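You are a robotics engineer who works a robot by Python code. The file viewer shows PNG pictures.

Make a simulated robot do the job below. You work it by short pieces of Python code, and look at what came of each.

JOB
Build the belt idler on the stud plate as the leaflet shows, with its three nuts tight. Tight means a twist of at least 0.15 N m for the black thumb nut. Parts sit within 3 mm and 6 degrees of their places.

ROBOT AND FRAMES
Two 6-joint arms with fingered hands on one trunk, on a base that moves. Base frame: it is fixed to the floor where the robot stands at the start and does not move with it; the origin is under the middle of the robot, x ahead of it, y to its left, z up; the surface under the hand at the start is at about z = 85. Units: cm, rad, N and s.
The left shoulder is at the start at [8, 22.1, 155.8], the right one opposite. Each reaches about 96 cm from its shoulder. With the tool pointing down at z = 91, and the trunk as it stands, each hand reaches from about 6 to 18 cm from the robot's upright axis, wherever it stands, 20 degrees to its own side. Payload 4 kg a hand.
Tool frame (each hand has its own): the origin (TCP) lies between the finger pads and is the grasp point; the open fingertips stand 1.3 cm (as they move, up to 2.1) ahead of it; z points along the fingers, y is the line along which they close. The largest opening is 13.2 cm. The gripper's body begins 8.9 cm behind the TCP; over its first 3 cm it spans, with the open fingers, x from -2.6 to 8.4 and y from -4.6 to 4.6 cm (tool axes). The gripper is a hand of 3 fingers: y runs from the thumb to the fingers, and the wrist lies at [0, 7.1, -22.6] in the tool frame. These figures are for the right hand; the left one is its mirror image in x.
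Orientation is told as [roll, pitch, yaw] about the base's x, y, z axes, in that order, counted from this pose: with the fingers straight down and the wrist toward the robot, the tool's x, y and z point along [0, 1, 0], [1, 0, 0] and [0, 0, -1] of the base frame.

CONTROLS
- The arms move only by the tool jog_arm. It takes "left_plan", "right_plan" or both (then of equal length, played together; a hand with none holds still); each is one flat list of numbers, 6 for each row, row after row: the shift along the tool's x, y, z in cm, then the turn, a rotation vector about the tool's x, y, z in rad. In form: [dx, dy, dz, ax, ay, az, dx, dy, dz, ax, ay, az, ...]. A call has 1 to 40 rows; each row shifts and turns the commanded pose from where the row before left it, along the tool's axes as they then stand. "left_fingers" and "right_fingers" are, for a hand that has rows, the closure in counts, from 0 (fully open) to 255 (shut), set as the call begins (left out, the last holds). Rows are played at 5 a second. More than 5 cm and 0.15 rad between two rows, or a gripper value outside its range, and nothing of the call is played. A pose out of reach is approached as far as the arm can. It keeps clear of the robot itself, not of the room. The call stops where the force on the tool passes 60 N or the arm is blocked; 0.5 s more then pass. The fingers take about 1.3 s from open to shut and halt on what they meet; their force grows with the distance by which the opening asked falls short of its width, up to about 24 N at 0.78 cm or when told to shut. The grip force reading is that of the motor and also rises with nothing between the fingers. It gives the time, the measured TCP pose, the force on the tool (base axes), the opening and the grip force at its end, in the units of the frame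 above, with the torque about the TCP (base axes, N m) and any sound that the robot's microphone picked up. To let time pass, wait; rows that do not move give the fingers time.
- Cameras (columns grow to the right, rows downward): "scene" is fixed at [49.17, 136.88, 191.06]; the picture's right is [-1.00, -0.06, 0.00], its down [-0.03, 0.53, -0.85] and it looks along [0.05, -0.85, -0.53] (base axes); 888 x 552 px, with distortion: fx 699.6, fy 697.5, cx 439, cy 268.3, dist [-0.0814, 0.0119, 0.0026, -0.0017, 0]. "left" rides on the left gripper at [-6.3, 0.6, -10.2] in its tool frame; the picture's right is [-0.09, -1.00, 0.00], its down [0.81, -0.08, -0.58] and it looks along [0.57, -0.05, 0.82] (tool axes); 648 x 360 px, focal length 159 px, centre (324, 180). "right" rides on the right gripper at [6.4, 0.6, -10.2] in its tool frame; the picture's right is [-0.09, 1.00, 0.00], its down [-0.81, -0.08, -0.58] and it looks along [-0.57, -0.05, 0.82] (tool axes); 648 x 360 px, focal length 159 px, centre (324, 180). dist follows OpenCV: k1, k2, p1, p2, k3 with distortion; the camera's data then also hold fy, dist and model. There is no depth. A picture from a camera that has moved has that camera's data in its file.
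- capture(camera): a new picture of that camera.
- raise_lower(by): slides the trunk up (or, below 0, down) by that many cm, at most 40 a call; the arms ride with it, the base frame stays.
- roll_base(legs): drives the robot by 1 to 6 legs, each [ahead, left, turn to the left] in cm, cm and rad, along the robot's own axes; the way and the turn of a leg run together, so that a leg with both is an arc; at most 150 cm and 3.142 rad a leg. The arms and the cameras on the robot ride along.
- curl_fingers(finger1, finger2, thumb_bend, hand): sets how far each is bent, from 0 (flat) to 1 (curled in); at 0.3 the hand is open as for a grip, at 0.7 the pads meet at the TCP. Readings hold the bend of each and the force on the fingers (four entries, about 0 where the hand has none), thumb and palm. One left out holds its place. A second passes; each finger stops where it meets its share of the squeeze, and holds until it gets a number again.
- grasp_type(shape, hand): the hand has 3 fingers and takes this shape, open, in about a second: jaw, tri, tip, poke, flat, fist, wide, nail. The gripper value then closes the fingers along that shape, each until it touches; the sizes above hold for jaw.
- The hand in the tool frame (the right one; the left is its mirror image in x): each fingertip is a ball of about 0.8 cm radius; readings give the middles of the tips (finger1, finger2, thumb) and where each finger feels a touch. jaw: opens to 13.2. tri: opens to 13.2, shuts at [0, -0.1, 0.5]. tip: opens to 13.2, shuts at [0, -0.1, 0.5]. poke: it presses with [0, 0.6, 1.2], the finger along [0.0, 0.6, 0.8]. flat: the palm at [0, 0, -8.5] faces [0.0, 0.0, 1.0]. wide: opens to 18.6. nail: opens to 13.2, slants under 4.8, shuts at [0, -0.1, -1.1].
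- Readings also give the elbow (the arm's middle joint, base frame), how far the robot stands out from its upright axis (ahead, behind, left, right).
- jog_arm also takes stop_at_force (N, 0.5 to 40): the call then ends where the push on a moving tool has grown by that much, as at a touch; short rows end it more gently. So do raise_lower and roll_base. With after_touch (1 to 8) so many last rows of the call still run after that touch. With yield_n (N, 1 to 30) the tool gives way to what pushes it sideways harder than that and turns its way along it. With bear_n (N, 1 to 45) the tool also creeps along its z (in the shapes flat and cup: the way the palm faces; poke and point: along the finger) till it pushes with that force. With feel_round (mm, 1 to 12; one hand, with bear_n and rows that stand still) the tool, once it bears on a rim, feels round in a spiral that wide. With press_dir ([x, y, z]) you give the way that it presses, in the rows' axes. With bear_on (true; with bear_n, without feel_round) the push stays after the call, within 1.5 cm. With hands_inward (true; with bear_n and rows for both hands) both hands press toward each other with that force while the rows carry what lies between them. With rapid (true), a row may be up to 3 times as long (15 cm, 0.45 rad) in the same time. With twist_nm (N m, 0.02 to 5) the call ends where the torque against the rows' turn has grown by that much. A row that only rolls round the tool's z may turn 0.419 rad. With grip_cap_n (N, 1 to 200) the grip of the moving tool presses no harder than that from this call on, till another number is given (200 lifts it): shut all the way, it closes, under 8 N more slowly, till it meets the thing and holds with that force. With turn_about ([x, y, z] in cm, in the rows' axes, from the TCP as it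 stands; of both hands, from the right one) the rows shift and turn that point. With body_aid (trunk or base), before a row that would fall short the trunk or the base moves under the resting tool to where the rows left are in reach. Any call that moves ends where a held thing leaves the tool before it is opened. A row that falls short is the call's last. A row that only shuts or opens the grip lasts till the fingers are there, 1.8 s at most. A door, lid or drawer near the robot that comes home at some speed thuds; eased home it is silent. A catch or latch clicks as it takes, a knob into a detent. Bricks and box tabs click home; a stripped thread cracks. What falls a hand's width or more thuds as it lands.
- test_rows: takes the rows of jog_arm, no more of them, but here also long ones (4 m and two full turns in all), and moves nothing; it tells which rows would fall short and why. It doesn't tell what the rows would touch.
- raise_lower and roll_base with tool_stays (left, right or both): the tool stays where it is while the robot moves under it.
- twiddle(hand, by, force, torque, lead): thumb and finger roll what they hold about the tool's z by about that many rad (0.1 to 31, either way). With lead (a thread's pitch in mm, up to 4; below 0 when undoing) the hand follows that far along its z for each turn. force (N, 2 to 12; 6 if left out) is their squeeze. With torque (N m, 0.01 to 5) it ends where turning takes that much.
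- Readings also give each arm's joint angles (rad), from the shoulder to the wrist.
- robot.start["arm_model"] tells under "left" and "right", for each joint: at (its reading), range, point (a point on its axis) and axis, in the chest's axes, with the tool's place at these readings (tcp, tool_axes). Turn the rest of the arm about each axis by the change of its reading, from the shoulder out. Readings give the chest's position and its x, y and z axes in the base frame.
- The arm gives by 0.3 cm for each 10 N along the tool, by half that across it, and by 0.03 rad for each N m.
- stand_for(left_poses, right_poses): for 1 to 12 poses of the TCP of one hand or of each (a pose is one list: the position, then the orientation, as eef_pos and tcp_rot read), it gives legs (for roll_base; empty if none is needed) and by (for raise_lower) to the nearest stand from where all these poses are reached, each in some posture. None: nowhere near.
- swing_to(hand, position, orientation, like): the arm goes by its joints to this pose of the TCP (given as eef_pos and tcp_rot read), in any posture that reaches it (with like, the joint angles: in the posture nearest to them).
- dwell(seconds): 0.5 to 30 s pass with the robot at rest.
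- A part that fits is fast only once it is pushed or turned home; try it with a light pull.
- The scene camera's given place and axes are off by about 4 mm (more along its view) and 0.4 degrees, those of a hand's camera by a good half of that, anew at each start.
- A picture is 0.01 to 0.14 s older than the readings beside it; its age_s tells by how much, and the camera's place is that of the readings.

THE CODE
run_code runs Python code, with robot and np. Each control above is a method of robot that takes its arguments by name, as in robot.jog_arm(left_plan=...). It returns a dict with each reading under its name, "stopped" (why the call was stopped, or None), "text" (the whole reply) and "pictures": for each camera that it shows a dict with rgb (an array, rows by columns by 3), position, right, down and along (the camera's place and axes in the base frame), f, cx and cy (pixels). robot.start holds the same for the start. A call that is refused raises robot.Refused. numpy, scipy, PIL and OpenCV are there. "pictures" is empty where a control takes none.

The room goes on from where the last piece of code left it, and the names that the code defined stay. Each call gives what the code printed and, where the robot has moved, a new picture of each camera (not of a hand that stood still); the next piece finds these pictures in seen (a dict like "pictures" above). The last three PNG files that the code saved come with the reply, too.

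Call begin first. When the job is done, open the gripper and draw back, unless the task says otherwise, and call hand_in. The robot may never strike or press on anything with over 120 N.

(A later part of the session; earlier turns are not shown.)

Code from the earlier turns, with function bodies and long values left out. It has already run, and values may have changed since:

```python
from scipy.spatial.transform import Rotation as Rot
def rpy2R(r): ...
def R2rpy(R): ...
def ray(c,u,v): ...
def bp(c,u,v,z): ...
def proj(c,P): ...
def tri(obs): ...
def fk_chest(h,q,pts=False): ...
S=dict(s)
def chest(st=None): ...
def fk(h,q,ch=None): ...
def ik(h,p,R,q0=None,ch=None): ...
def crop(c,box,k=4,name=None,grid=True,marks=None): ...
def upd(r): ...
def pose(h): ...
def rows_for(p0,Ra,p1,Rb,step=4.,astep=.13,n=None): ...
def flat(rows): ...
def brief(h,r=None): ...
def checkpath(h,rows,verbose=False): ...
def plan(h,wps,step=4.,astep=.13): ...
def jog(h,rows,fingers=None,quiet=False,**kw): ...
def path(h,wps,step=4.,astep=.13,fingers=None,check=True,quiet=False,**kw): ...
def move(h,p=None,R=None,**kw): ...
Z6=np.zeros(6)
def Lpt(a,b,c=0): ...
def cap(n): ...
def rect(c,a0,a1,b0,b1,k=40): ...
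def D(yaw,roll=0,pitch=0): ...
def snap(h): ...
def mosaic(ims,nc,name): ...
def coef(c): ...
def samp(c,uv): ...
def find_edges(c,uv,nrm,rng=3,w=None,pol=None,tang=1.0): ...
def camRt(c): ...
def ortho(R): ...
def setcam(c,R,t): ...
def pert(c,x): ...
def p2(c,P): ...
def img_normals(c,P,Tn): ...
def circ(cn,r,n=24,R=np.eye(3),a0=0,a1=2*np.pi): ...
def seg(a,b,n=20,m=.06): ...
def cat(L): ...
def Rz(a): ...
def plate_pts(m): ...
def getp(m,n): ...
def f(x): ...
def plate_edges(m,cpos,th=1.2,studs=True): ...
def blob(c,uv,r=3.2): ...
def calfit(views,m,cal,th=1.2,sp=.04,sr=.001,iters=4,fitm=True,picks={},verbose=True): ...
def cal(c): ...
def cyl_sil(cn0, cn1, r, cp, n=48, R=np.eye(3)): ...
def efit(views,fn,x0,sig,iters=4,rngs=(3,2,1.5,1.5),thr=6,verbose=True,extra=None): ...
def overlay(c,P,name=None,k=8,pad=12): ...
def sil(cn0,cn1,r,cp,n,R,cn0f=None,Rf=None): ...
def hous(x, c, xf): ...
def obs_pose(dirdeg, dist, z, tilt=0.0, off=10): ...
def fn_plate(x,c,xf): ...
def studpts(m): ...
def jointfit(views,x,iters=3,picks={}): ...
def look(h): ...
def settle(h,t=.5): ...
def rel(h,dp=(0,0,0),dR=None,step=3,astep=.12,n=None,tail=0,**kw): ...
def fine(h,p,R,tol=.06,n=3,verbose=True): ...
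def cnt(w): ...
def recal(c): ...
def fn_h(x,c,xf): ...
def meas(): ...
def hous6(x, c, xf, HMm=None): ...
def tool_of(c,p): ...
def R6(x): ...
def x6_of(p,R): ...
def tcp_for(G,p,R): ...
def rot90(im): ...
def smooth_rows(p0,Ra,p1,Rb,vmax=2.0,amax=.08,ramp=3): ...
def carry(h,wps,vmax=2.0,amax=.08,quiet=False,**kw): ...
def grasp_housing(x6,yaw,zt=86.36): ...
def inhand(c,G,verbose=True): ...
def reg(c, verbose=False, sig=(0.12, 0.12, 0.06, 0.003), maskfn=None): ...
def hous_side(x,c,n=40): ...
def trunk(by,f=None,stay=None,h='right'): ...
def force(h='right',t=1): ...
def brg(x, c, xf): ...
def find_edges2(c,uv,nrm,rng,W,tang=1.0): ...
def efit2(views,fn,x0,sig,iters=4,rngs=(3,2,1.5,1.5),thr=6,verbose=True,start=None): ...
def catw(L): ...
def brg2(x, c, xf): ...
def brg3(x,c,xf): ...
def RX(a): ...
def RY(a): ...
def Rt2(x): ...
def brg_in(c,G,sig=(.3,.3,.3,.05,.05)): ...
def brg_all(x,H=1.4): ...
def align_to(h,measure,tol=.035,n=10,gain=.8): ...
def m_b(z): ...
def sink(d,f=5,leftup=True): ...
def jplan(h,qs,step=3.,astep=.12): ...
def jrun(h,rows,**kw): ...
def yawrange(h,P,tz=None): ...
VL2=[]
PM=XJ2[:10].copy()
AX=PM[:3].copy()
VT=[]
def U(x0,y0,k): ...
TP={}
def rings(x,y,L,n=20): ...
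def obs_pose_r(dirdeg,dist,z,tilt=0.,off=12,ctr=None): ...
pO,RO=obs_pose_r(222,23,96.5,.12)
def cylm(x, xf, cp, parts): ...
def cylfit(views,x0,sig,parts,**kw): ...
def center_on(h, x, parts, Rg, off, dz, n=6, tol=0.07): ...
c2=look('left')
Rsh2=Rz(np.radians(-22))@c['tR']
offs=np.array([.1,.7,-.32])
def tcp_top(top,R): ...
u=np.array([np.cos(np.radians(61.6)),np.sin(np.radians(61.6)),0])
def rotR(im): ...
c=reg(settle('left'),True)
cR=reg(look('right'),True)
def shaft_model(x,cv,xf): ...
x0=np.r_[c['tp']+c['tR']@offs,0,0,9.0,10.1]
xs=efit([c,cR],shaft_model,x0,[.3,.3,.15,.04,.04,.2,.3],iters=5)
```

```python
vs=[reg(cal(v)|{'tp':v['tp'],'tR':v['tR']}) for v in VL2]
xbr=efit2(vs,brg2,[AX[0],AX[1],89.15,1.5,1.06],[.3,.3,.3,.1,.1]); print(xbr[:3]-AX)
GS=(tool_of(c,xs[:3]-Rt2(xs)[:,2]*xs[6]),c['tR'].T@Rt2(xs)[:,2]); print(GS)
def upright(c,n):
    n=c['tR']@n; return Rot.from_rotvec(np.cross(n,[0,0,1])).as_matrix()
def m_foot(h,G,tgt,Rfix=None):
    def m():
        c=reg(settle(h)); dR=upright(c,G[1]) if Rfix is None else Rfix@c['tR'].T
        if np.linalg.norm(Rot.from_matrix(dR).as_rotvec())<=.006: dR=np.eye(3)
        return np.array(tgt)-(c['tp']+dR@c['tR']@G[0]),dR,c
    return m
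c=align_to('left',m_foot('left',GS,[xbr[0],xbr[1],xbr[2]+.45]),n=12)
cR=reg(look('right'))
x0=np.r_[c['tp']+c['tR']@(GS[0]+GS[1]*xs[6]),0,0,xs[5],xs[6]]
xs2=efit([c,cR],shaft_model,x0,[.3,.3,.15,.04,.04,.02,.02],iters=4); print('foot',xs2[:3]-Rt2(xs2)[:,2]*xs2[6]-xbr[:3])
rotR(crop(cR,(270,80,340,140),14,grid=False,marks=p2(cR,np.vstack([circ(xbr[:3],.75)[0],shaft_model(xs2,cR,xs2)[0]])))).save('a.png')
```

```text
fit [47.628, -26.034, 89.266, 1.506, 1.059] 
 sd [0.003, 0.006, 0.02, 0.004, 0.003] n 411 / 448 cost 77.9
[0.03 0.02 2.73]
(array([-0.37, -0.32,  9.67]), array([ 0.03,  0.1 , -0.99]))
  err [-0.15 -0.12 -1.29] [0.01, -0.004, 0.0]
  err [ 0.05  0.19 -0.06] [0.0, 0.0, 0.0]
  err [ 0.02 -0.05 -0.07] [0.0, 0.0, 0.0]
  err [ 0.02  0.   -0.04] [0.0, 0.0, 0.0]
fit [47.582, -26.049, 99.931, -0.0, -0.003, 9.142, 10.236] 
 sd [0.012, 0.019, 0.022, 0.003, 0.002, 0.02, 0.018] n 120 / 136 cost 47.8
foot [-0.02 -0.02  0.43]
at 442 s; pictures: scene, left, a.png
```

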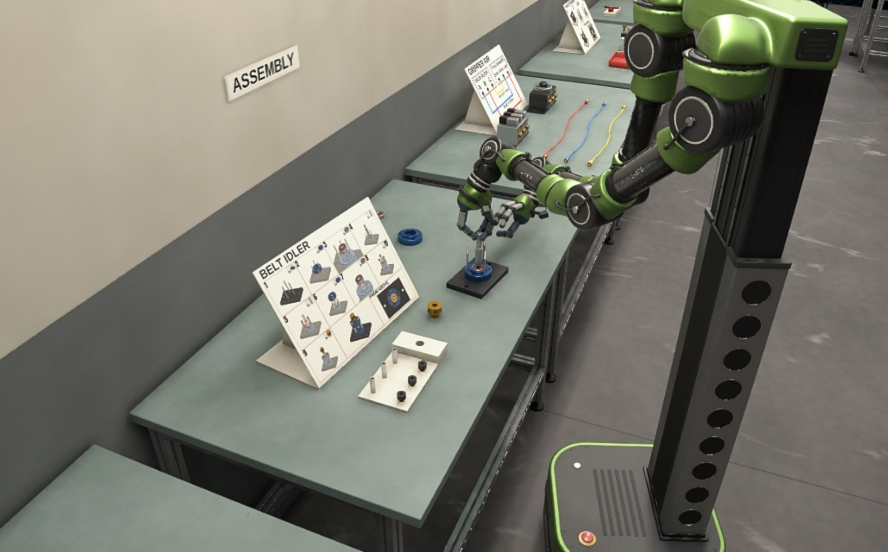

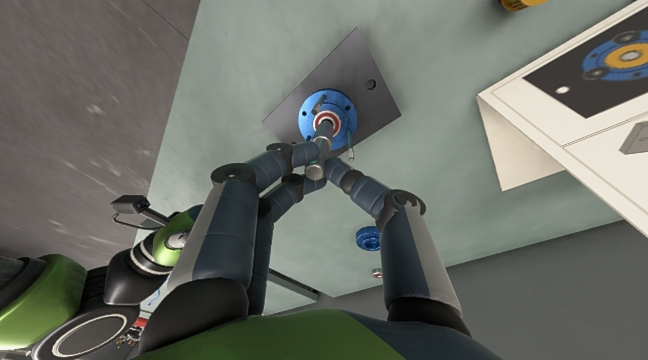

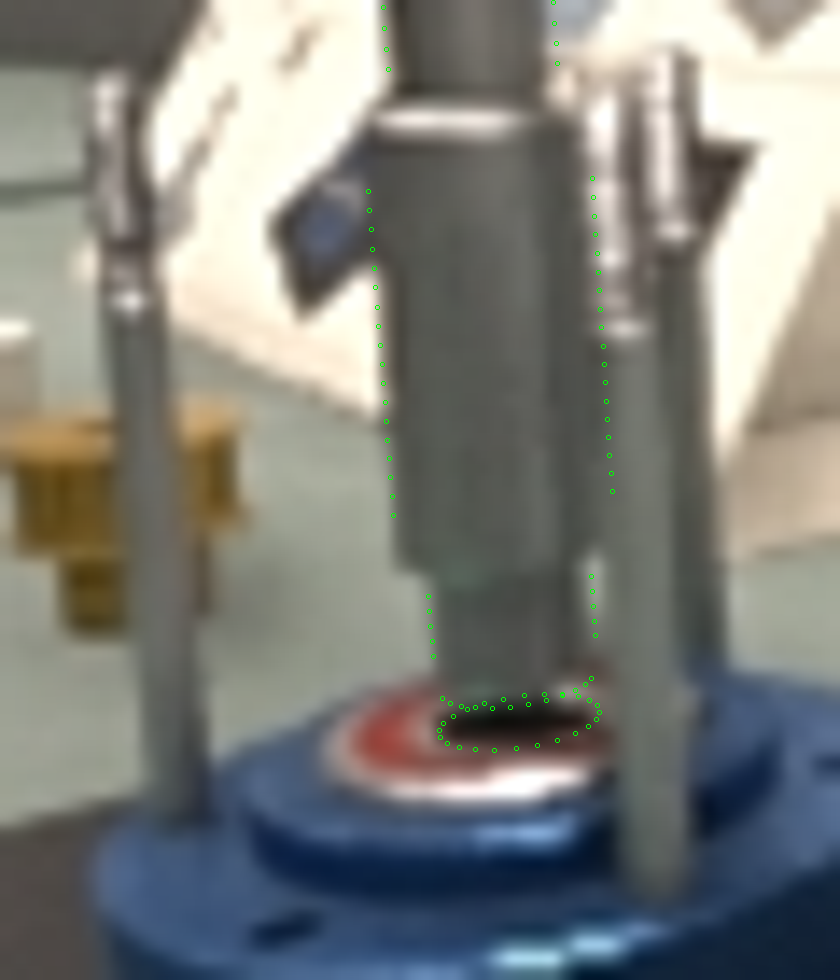

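```python
z0=S['chest position'][2]
for d in (.3,.2,.2,.3,.3,.2,.15,.15,.15):
    r=trunk(-d,6,h='left'); F=force('left',.8); print('   down',round(z0-S['chest position'][2],2))
    if r['stopped'] or F[2]>1: break
cR=reg(look('right')); rotR(crop(cR,(270,80,380,140),10,grid=False)).save('a.png')
```

```text
left t 442.6 pos [ 48.24 -25.77  98.98] rot [0.035, -0.094, -2.835] F [0.8, -0.1, -1.5] M [-0.03, -0.01, -0.04] w 0.42 gf 24.6 stop None
   meanF [0.11, 0.18, -1.37] M [0.02, -0.05, 0.03] fingers [22.1, 11.7, 0.0, 0.0, 17.8, 0.0] w 0.42
   down 0.43
left t 444.1 pos [ 48.28 -25.77  98.77] rot [0.035, -0.094, -2.835] F [0.0, 0.4, -1.9] M [0.04, 0.0, -0.02] w 0.42 gf 23.9 stop None
   meanF [0.04, 0.13, -2.03] M [0.0, -0.02, 0.01] fingers [22.3, 11.9, 0.1, 0.0, 17.8, 0.1] w 0.42
   down 0.43
left t 445.8 pos [ 48.26 -25.76  98.53] rot [0.035, -0.094, -2.835] F [0.1, 1.1, -1.7] M [0.02, 0.02, -0.01] w 0.42 gf 24.8 stop None
   meanF [-0.25, 0.07, -1.94] M [0.02, -0.01, -0.01] fingers [22.2, 11.7, 0.0, 0.1, 17.9, 0.1] w 0.42
   down 0.67
left t 447.6 pos [ 48.19 -25.7   98.34] rot [0.035, -0.094, -2.835] F [-0.5, -0.1, -1.1] M [0.0, -0.01, -0.06] w 0.42 gf 23.7 stop None
   meanF [0.18, 0.22, -1.92] M [0.02, 0.0, -0.05] fingers [22.3, 12.0, 0.0, 0.1, 17.8, 0.1] w 0.42
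   down 1.12
left t 449.2 pos [ 48.18 -25.87  98.03] rot [0.035, -0.094, -2.835] F [0.3, -0.2, -0.7] M [0.01, -0.01, -0.02] w 0.42 gf 24.1 stop None
   meanF [-0.32, 0.22, -1.61] M [0.01, -0.03, 0.03] fingers [22.6, 12.1, 0.0, 0.1, 17.8, 0.0] w 0.42
   down 1.31
left t 450.8 pos [ 48.29 -25.75  97.84] rot [0.035, -0.094, -2.835] F [0.0, -0.1, -2.9] M [0.03, -0.02, 0.0] w 0.42 gf 24.6 stop None
   meanF [-0.29, 0.09, -1.67] M [0.02, -0.03, -0.01] fingers [22.3, 12.1, 0.0, 0.1, 17.8, 0.0] w 0.42
   down 1.31
left t 452.4 pos [ 48.24 -25.81  97.72] rot [0.035, -0.094, -2.835] F [-0.6, 0.6, -1.4] M [0.0, -0.01, -0.01] w 0.42 gf 23.3 stop None
   meanF [-0.04, 0.06, -1.6] M [0.0, 0.03, -0.01] fingers [22.6, 12.2, 0.0, 0.1, 17.8, 0.0] w 0.42
   down 1.76
left t 453.8 pos [ 48.29 -25.71  97.53] rot [0.035, -0.094, -2.835] F [-0.3, 0.6, -0.7] M [-0.02, -0.02, 0.01] w 0.42 gf 24.4 stop None
   meanF [-0.32, -0.21, -0.48] M [0.03, 0.03, -0.02] fingers [22.5, 12.2, 0.1, 0.0, 18.1, 0.0] w 0.42
   down 1.75
left t 455.4 pos [ 48.27 -25.75  97.5 ] rot [0.035, -0.094, -2.835] F [-0.8, 0.2, 4.4] M [0.05, 0.03, -0.04] w 0.43 gf 24.2 stop None
   meanF [-0.24, -0.13, 3.58] M [0.02, 0.03, 0.0] fingers [23.8, 12.9, 0.1, 0.0, 18.5, 0.0] w 0.43
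   down 2.01
at 456 s; pictures: scene, right, left, a.png
```

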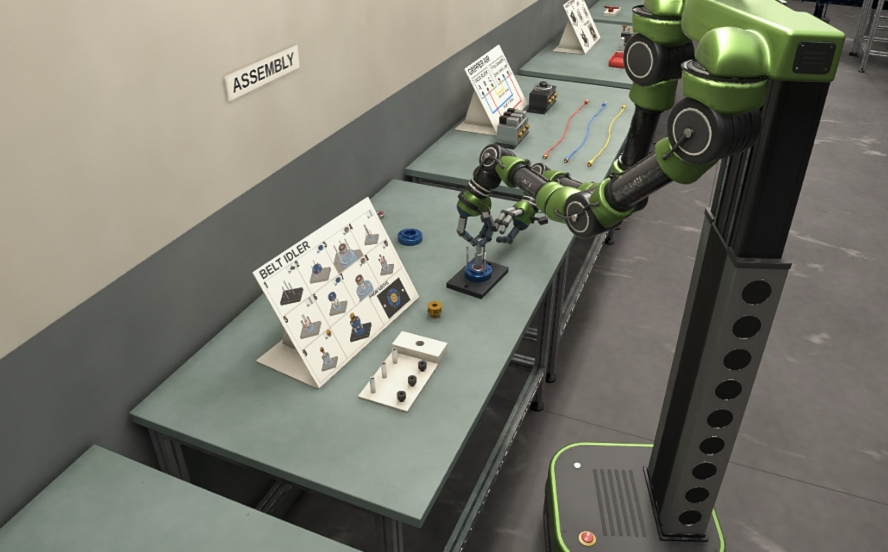

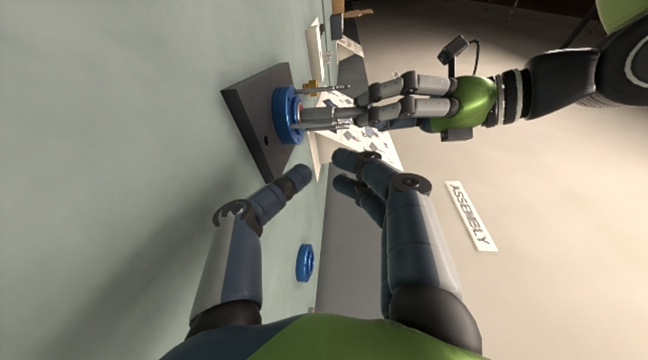

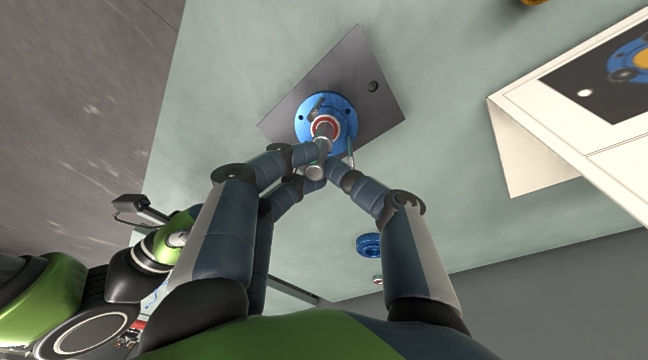

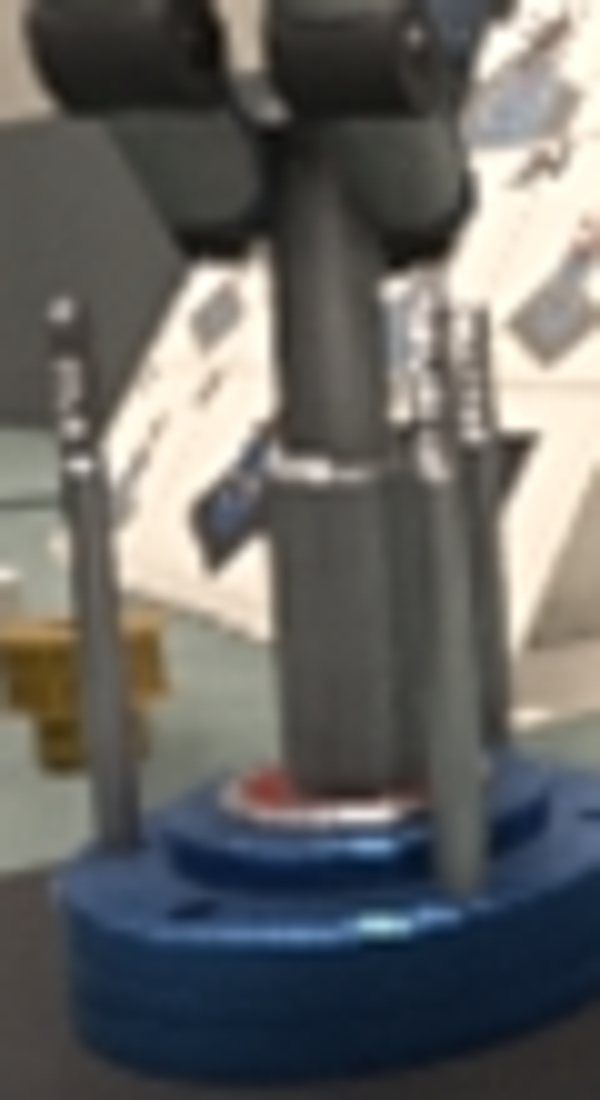

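```python
trunk(.1,h='left'); jog('left',[Z6]*3,fingers=cnt(3.6)); force('left')
trunk(3,6,h='left'); rel('left',(0,0,2),quiet=True)
c=reg(settle('left')); cR=reg(look('right'))
def shaft_model2(x,cv,xf):
    if cv['hand']=='left': parts=[('far',.12,0,.75),('side',.5,3.6,.75),('side',5.2,8.2,1.0)]
    else: parts=[('side',.3,4.2,.75),('side',5,8.4,1.0),('far',.12,0,.72)]
    return cylm(x,xf,cv['position'],parts)
xs3=efit([c,cR],shaft_model2,[xbr[0],xbr[1],98.2,0,0],[.3,.3,.3,.04,.04],iters=4)
mosaic([rotR(crop(cR,(250,80,370,140),8,grid=False,marks=p2(cR,shaft_model2(xs3,cR,xs3)[0]))),crop(c,(280,85,370,185),9,marks=p2(c,shaft_model2(xs3,c,xs3)[0]))],2,'a.png')
```

```text
left t 456.8 pos [ 48.18 -25.79  97.5 ] rot [0.035, -0.096, -2.835] F [0.4, 0.2, 2.3] M [0.02, -0.02, -0.01] w 0.43 gf 23.9 stop None
left t 459.1 pos [ 48.18 -25.81  97.5 ] rot [0.035, -0.096, -2.835] F [0.5, -0.3, -0.2] M [0.01, -0.04, 0.0] w 3.79 gf 0.1 stop None
   meanF [0.14, -0.13, -0.21] M [0.0, 0.04, 0.01] fingers [0.0, 0.0, 0.0, 0.1, 0.1, 0.1] w 3.77
left t 462.6 pos [ 48.35 -25.86 100.55] rot [0.035, -0.094, -2.835] F [0.2, -0.5, -1.2] M [0.0, -0.01, 0.04] w 3.77 gf 0.1 stop None
fit [47.63, -25.997, 98.247, 0.011, -0.014] 
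 sd [0.009, 0.014, 0.018, 0.004, 0.002] n 127 / 158 cost 54.4
at 464 s; pictures: scene, right, left, a.png
```

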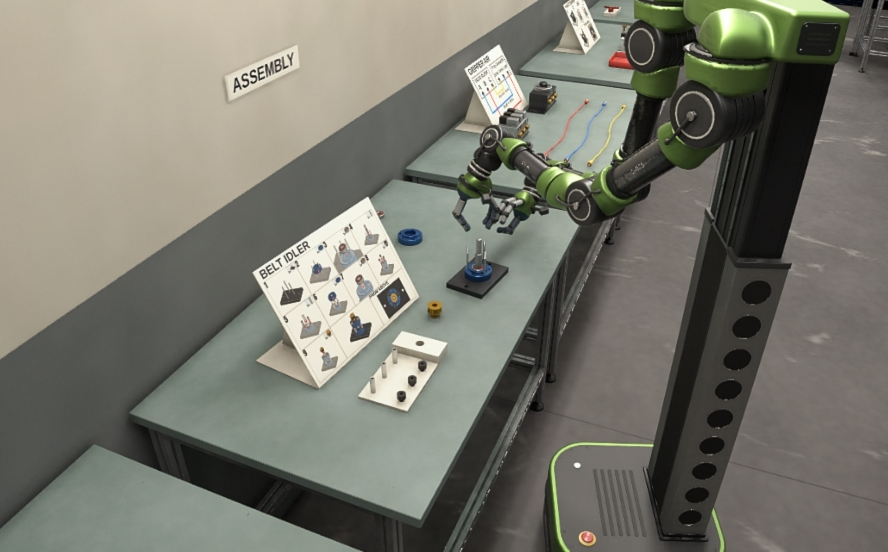

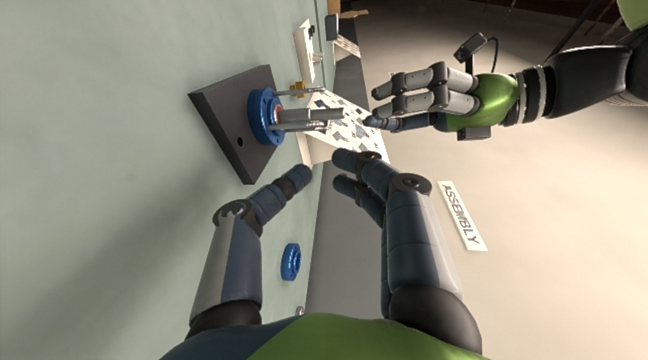

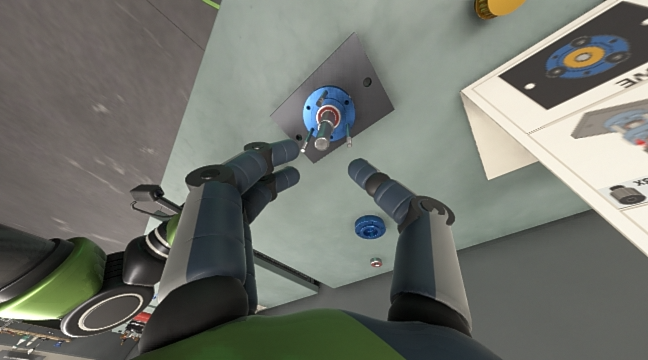

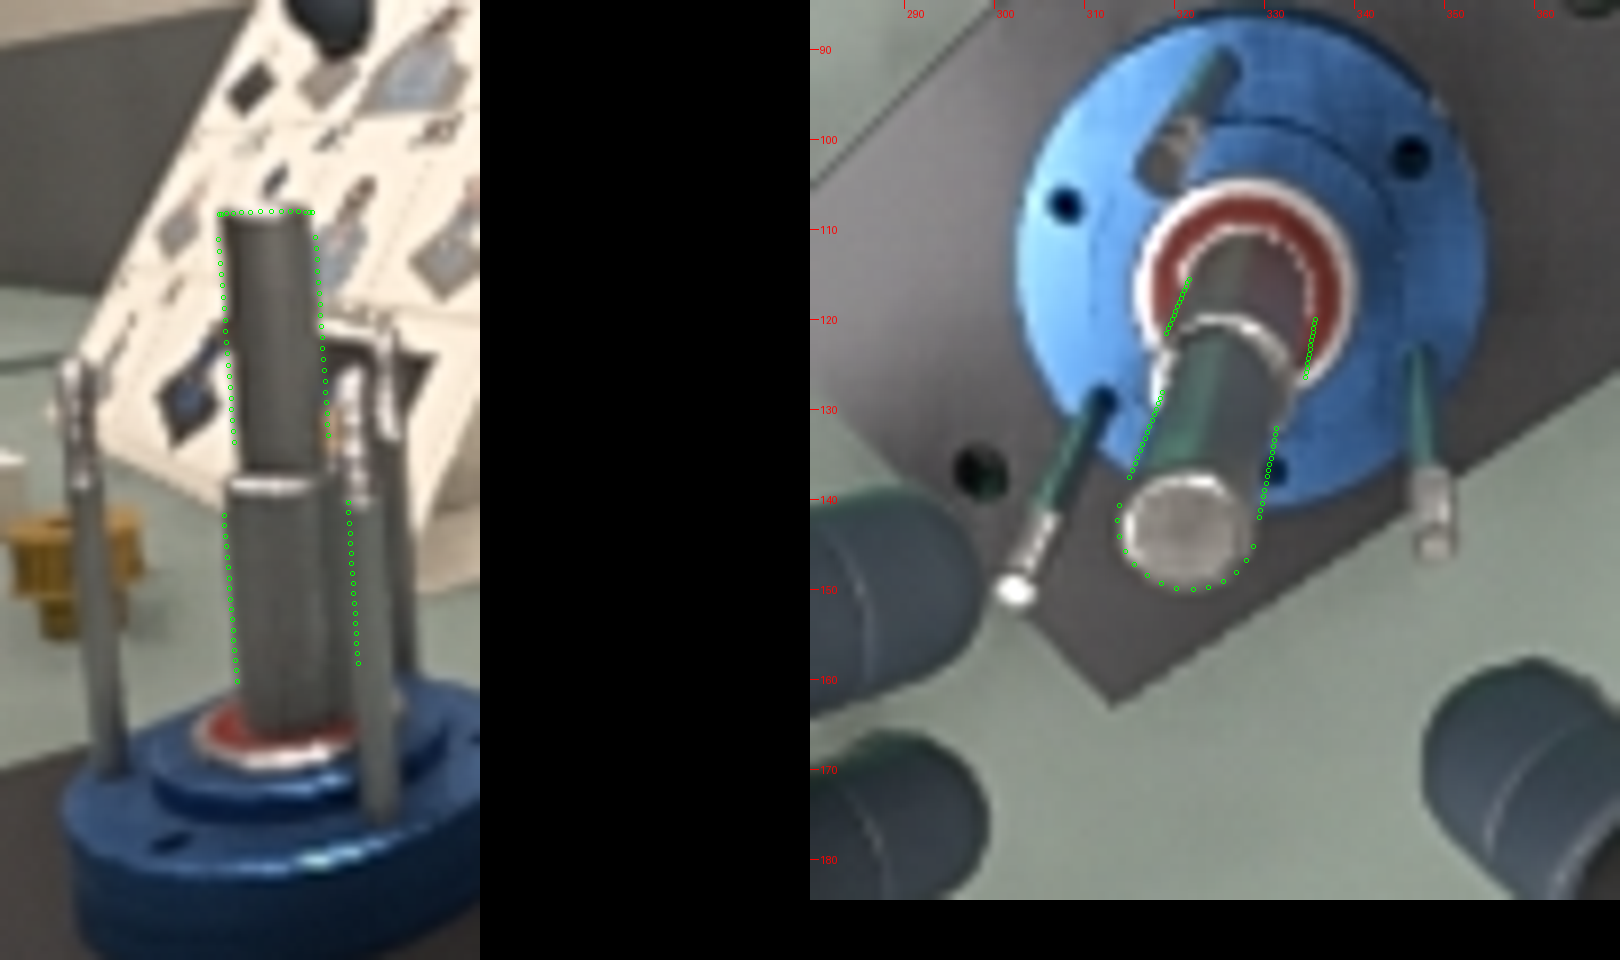

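```python
print(S['chest position'])
def right_hold():
    carry('right',[(pO,RO)],vmax=1.5,quiet=True)
def trunk_to(z,obs='right',zobs=None):
    d=z-S['chest position'][2]
    p,R=pose(obs)
    if d<0: carry(obs,[(p+[0,0,-d],None)],vmax=2,quiet=True)
    trunk(d,h='left' if obs=='right' else 'right')
    if d>0: carry(obs,[(p,None)],vmax=2,quiet=True)
carry('left',[([50,-18,105],D(-155))],vmax=3,quiet=True)
trunk_to(148)
YP=-140; Rg=D(YP)@RX(-.05)
sp=TP['sp3']
carry('left',[([62,15,100],D(YP)),([sp[0],sp[1],93],Rg)],vmax=3,amax=.12,quiet=True)
jog('left',[Z6]*2,fingers=cnt(2.8))
c=settle('left')
def spm(x,c,xf):
    return cylm(x,xf,c['position'],[('far',0,0,x[5]),('side',.2,3.7,x[5]),('near',4.0,0,x[5]),('full',0,0,x[6])])
xsp=efit([c,VT[3],VT[4],VT[5]],spm,[*sp,0,0,.52,.28],[.3,.3,.2,.01,.01,.1,.1])
xsp1=efit([c],spm,xsp,[.3,.3,.01,.002,.002,.01,.01])
overlay(c,spm(xsp1,c,xsp1)[0],'a.png',k=16,pad=16)
```

```text
[0.27, -0.36, 152.25]
left t 468.4 pos [ 49.92 -18.02 100.77] rot [0.0, -0.001, -2.707] F [0.5, 0.7, 0.5] M [-0.03, 0.01, -0.01] w 3.77 gf 0.0 stop None
left t 475.1 pos [70.49 22.17 93.  ] rot [-0.005, -0.049, -2.441] F [-0.2, 0.1, 0.0] M [0.0, -0.02, -0.01] w 2.81 gf 0.0 stop None
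fit [70.405, 22.018, 89.781, 0.004, -0.002, 0.566, 0.301] 
 sd [0.011, 0.007, 0.018, 0.003, 0.004, 0.004, 0.007] n 274 / 312 cost 124.3
fit [70.347, 22.044, 89.782, 0.003, -0.002, 0.577, 0.321] 
 sd [0.009, 0.009, 0.01, 0.002, 0.002, 0.005, 0.008] n 73 / 78 cost 24.6
at 476 s; pictures: scene, left, a.png
```

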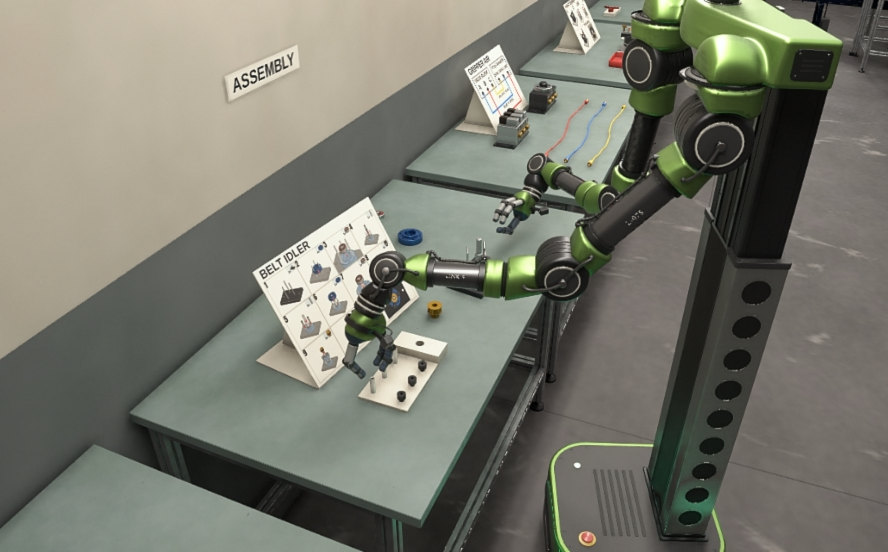

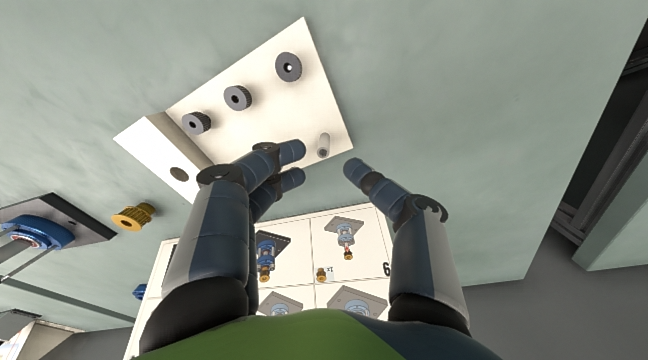

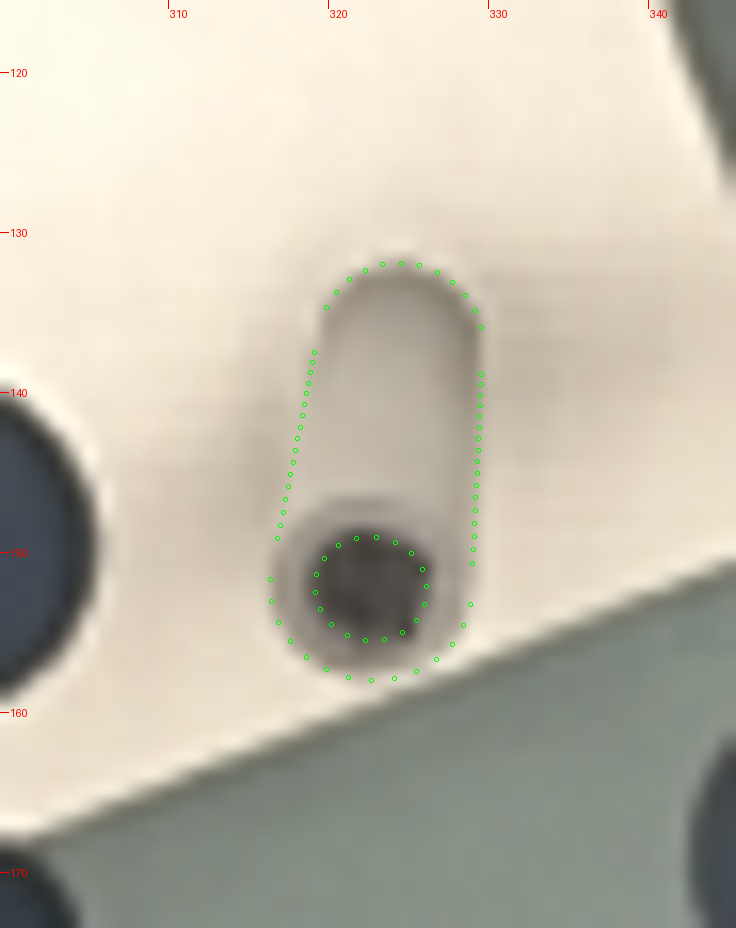

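```python
SPR=(.565,.315)
PSP=[('far',0,0,SPR[0]),('side',.2,3.7,SPR[0]),('near',4.0,0,SPR[0]),('full',0,0,SPR[1])]
c,x1=center_on('left',np.r_[xsp1[:3],0,0],PSP,Rg,[0,.33,.42],.8,n=8,tol=.05)
def ball(cen,r,cp,n=20):
    v=cen-cp; d=np.linalg.norm(v); v=v/d; a=np.cross(v,[0,0,1.]); a/=np.linalg.norm(a); b=np.cross(v,a)
    return circ(cen-v*r*r/d,r*np.sqrt(1-r*r/d/d),n,np.stack([a,b,v],1))
def tipmarks(c,h,r=.8): return np.vstack([ball(c['tp']+c['tR']@np.array(t),r,c['position'])[0] for t in S[h+'_fingertips']])
print(S['left_fingertips'],tool_of(c,x1[:3]))
crop(c,(275,125,375,200),12,'a.png',marks=p2(c,np.vstack([tipmarks(c,'left'),cylm(x1,x1,c['position'],PSP)[0]])))
```

```text
err [ 0.23 -0.02 -3.73] [70.359, 22.054, 89.784, -0.0, -0.0]
  err [ 0.04 -0.03  0.02] [70.372, 22.042, 89.789, -0.0, 0.0]
[[-1.19, 2.2, 0.49], [1.16, 2.21, 0.51], [0.06, -2.27, 0.29]] [ 0.04  0.36 -0.4 ]
at 478 s; pictures: scene, left, a.png
```

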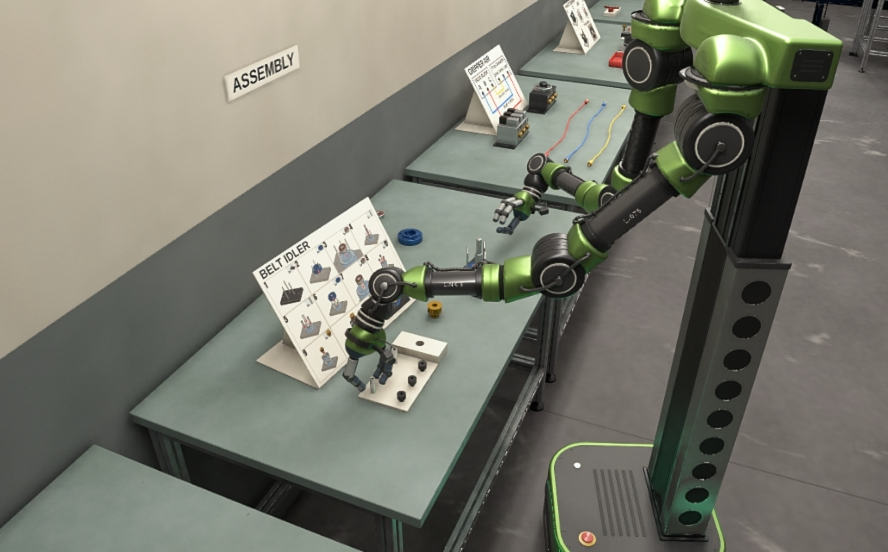

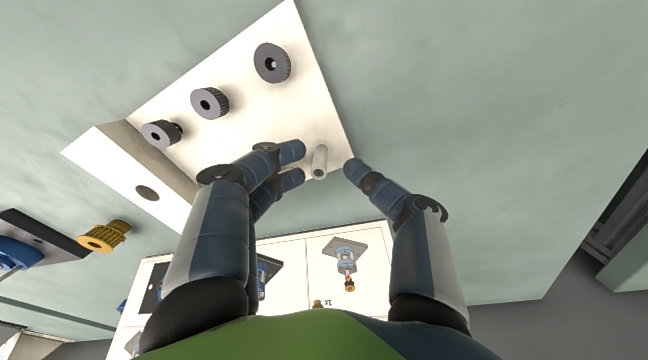

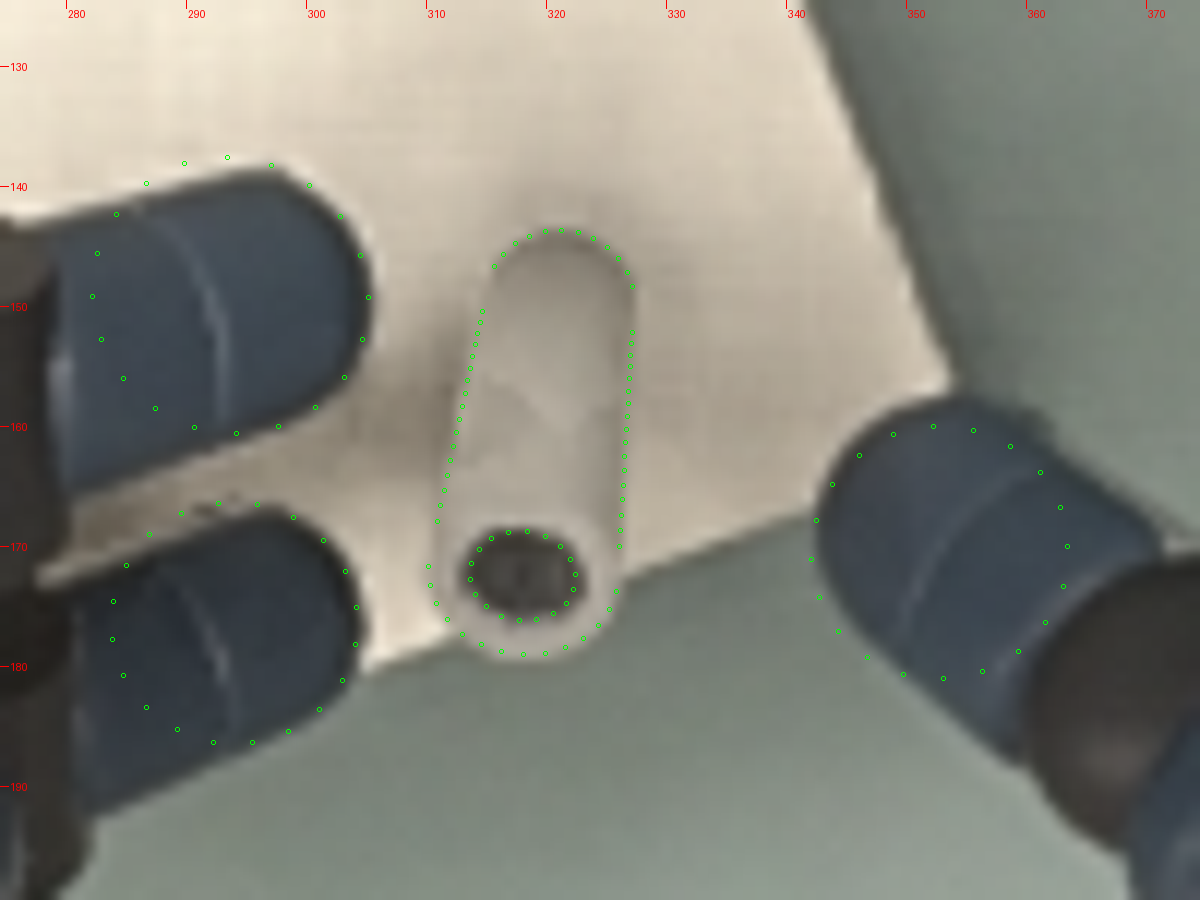

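```python
ims=[]
def gstate(h): print('   tips',S[h+'_fingertips'],'F',S[h+'_finger forces'],'gf',S[h+'_finger_force'],'w',S[h+'_gripper_width'],'touch',S.get(h+'_touch'))
r=jog('left',[Z6]*2,fingers=255,grip_cap_n=4); gstate('left')
for i in range(3):
    c=look('left'); ims.append(crop(c,(290,130,350,195),9)); upd(robot.dwell(seconds=2)); gstate('left')
mosaic(ims,3,'a.png')
```

```text
left t 480.2 pos [70.55 22.28 89.36] rot [-0.005, -0.049, -2.441] F [0.6, 0.1, 0.4] M [-0.01, 0.01, 0.01] w 0.02 gf 4.4 stop None
   tips [[-1.17, 0.58, 0.51], [1.14, 0.97, 0.61], [0.07, -0.79, 0.43]] F [1.6, 3.6, 0.1, 0.0, 4.4, 0.1] gf 4.4 w 0.02 touch [[-0.45, 0.45, 0.5], [0.57, 0.75, 0.59], [0.14, 0.02, 0.46]]
   tips [[-1.24, 0.52, 0.57], [1.14, 0.97, 0.61], [0.07, -0.79, 0.43]] F [1.9, 3.5, 0.1, 0.1, 4.2, 0.0] gf 3.8 w 0.02 touch [[-0.47, 0.43, 0.52], [0.61, 0.75, 0.49], [0.1, 0.01, 0.48]]
   tips [[-1.24, 0.52, 0.57], [1.14, 0.97, 0.61], [0.07, -0.79, 0.43]] F [1.9, 3.5, 0.1, 0.1, 4.2, 0.1] gf 3.8 w 0.02 touch [[-0.55, 0.38, 0.52], [0.63, 0.67, 0.42], [0.09, 0.06, 0.47]]
   tips [[-1.24, 0.52, 0.57], [1.14, 0.97, 0.61], [0.07, -0.79, 0.43]] F [2.0, 3.5, 0.0, 0.1, 4.2, 0.0] gf 3.4 w 0.02 touch [[-0.53, 0.39, 0.49], [0.57, 0.72, 0.48], [0.07, 0.01, 0.54]]
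at 486 s; pictures: scene, left, a.png
```

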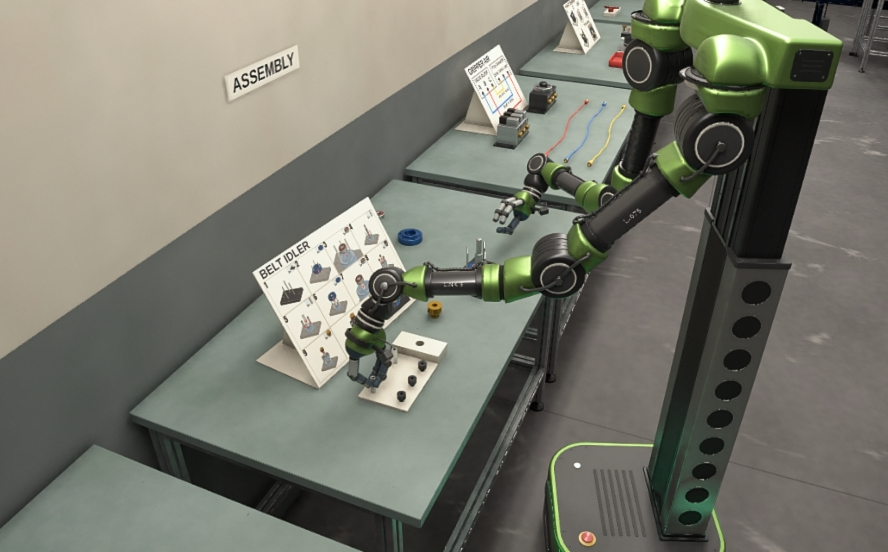

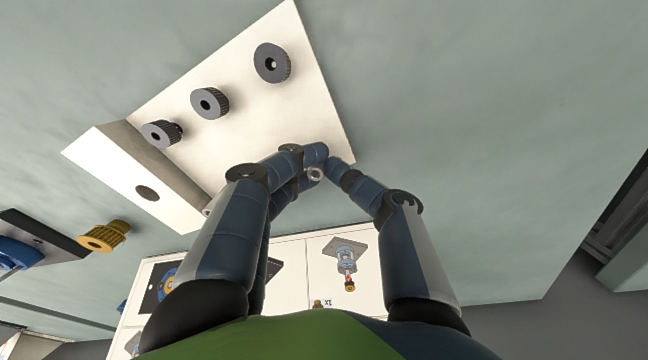

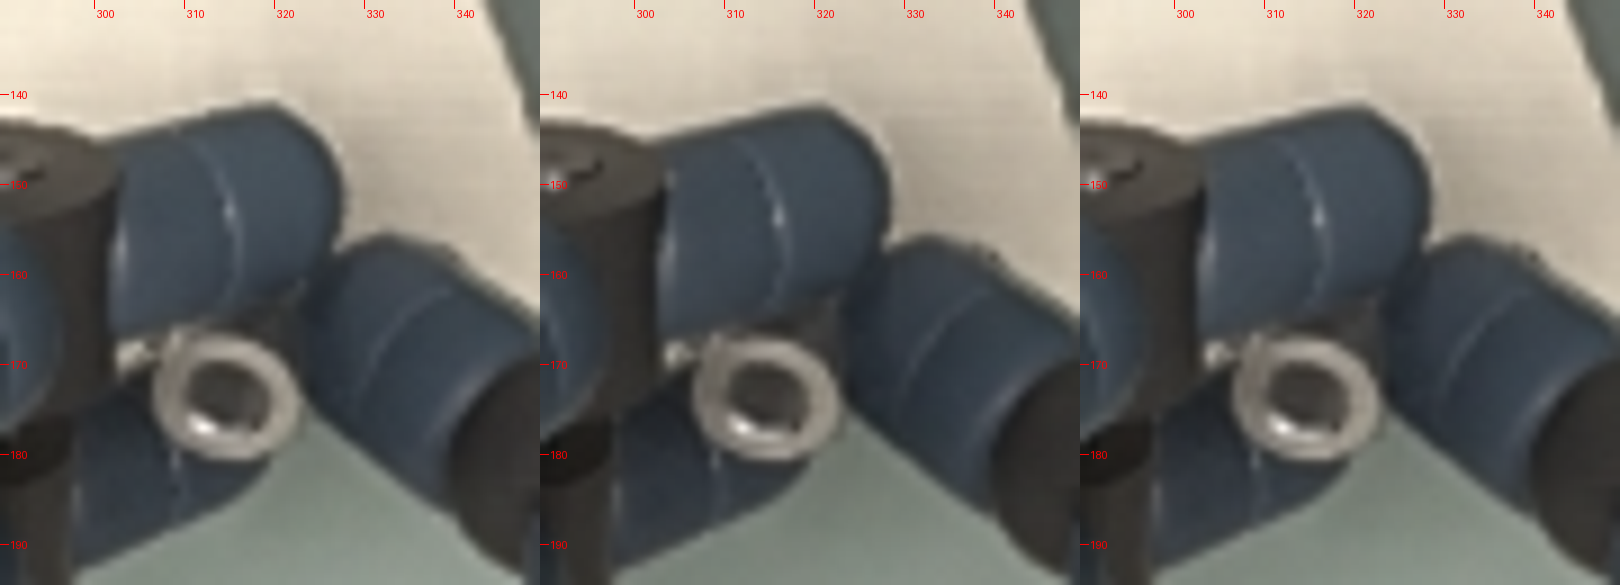

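```python
rel('left',(0,0,1),step=.4); force('left',2); gstate('left'); ims=[crop(look('left'),(290,130,350,195),8)]
p,R=pose('left'); carry('left',[(p+[0,0,5],None)],vmax=.8,quiet=True); gstate('left')
ST=studpts(PM); print(ST)   # order: s1, s3, s2
carry('left',[([56,0,99],D(-150)@RX(-.05))],vmax=1.3,quiet=True); gstate('left'); ims.append(crop(settle('left'),(290,130,350,195),8))
carry('left',[([42.5,-19.5,99],D(-150)@RX(-.05))],vmax=1.3); gstate('left'); c=settle('left'); ims.append(crop(c,(290,130,350,195),8))
mosaic(ims,3,'a.png')
cR=reg(look('right')); rotR(crop(cR,(290,30,400,130),9,grid=False)).save('b.png')
```

```text
left t 487.2 pos [70.62 22.29 90.3 ] rot [-0.005, -0.049, -2.441] F [-0.6, -0.4, 1.0] M [-0.03, 0.01, 0.03] w 0.02 gf 3.9 stop None
   meanF [-0.06, -0.09, 0.04] M [0.01, 0.0, -0.01] fingers [1.8, 3.5, 0.0, 0.0, 4.1, 0.0] w 0.02
   tips [[-1.24, 0.52, 0.57], [1.14, 0.97, 0.61], [0.07, -0.79, 0.43]] F [1.8, 3.5, 0.0, 0.0, 4.1, 0.0] gf 4.1 w 0.02 touch [[-0.56, 0.37, 0.55], [0.53, 0.73, 0.45], [0.1, 0.02, 0.48]]
   tips [[-1.24, 0.52, 0.57], [1.14, 0.97, 0.61], [0.07, -0.79, 0.43]] F [1.9, 3.6, 0.1, 0.0, 4.0, 0.0] gf 3.9 w 0.02 touch [[-0.47, 0.42, 0.57], [0.55, 0.75, 0.41], [0.07, 0.02, 0.46]]
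[[ 46.12 -28.79  95.81]
 [ 50.71 -25.96  95.81]
 [ 45.96 -23.4   95.81]]
   tips [[-1.24, 0.52, 0.57], [1.14, 0.97, 0.61], [0.07, -0.79, 0.43]] F [2.1, 3.5, 0.0, 0.0, 3.7, 0.1] gf 3.9 w 0.02 touch [[-0.51, 0.41, 0.53], [0.57, 0.66, 0.47], [0.13, -0.01, 0.49]]
left t 502.1 pos [ 42.42 -19.56  99.17] rot [0.002, -0.05, -2.629] F [0.1, -0.4, 0.1] M [0.02, 0.01, 0.01] w 0.02 gf 4.0 stop None
   tips [[-1.24, 0.47, 0.36], [1.14, 0.97, 0.61], [0.07, -0.79, 0.43]] F [2.2, 3.5, 0.0, 0.0, 3.6, 0.1] gf 4.0 w 0.02 touch [[-0.52, 0.43, 0.53], [0.62, 0.72, 0.53], [0.08, -0.02, 0.46]]
at 503 s; pictures: scene, left, a.png, b.png
```

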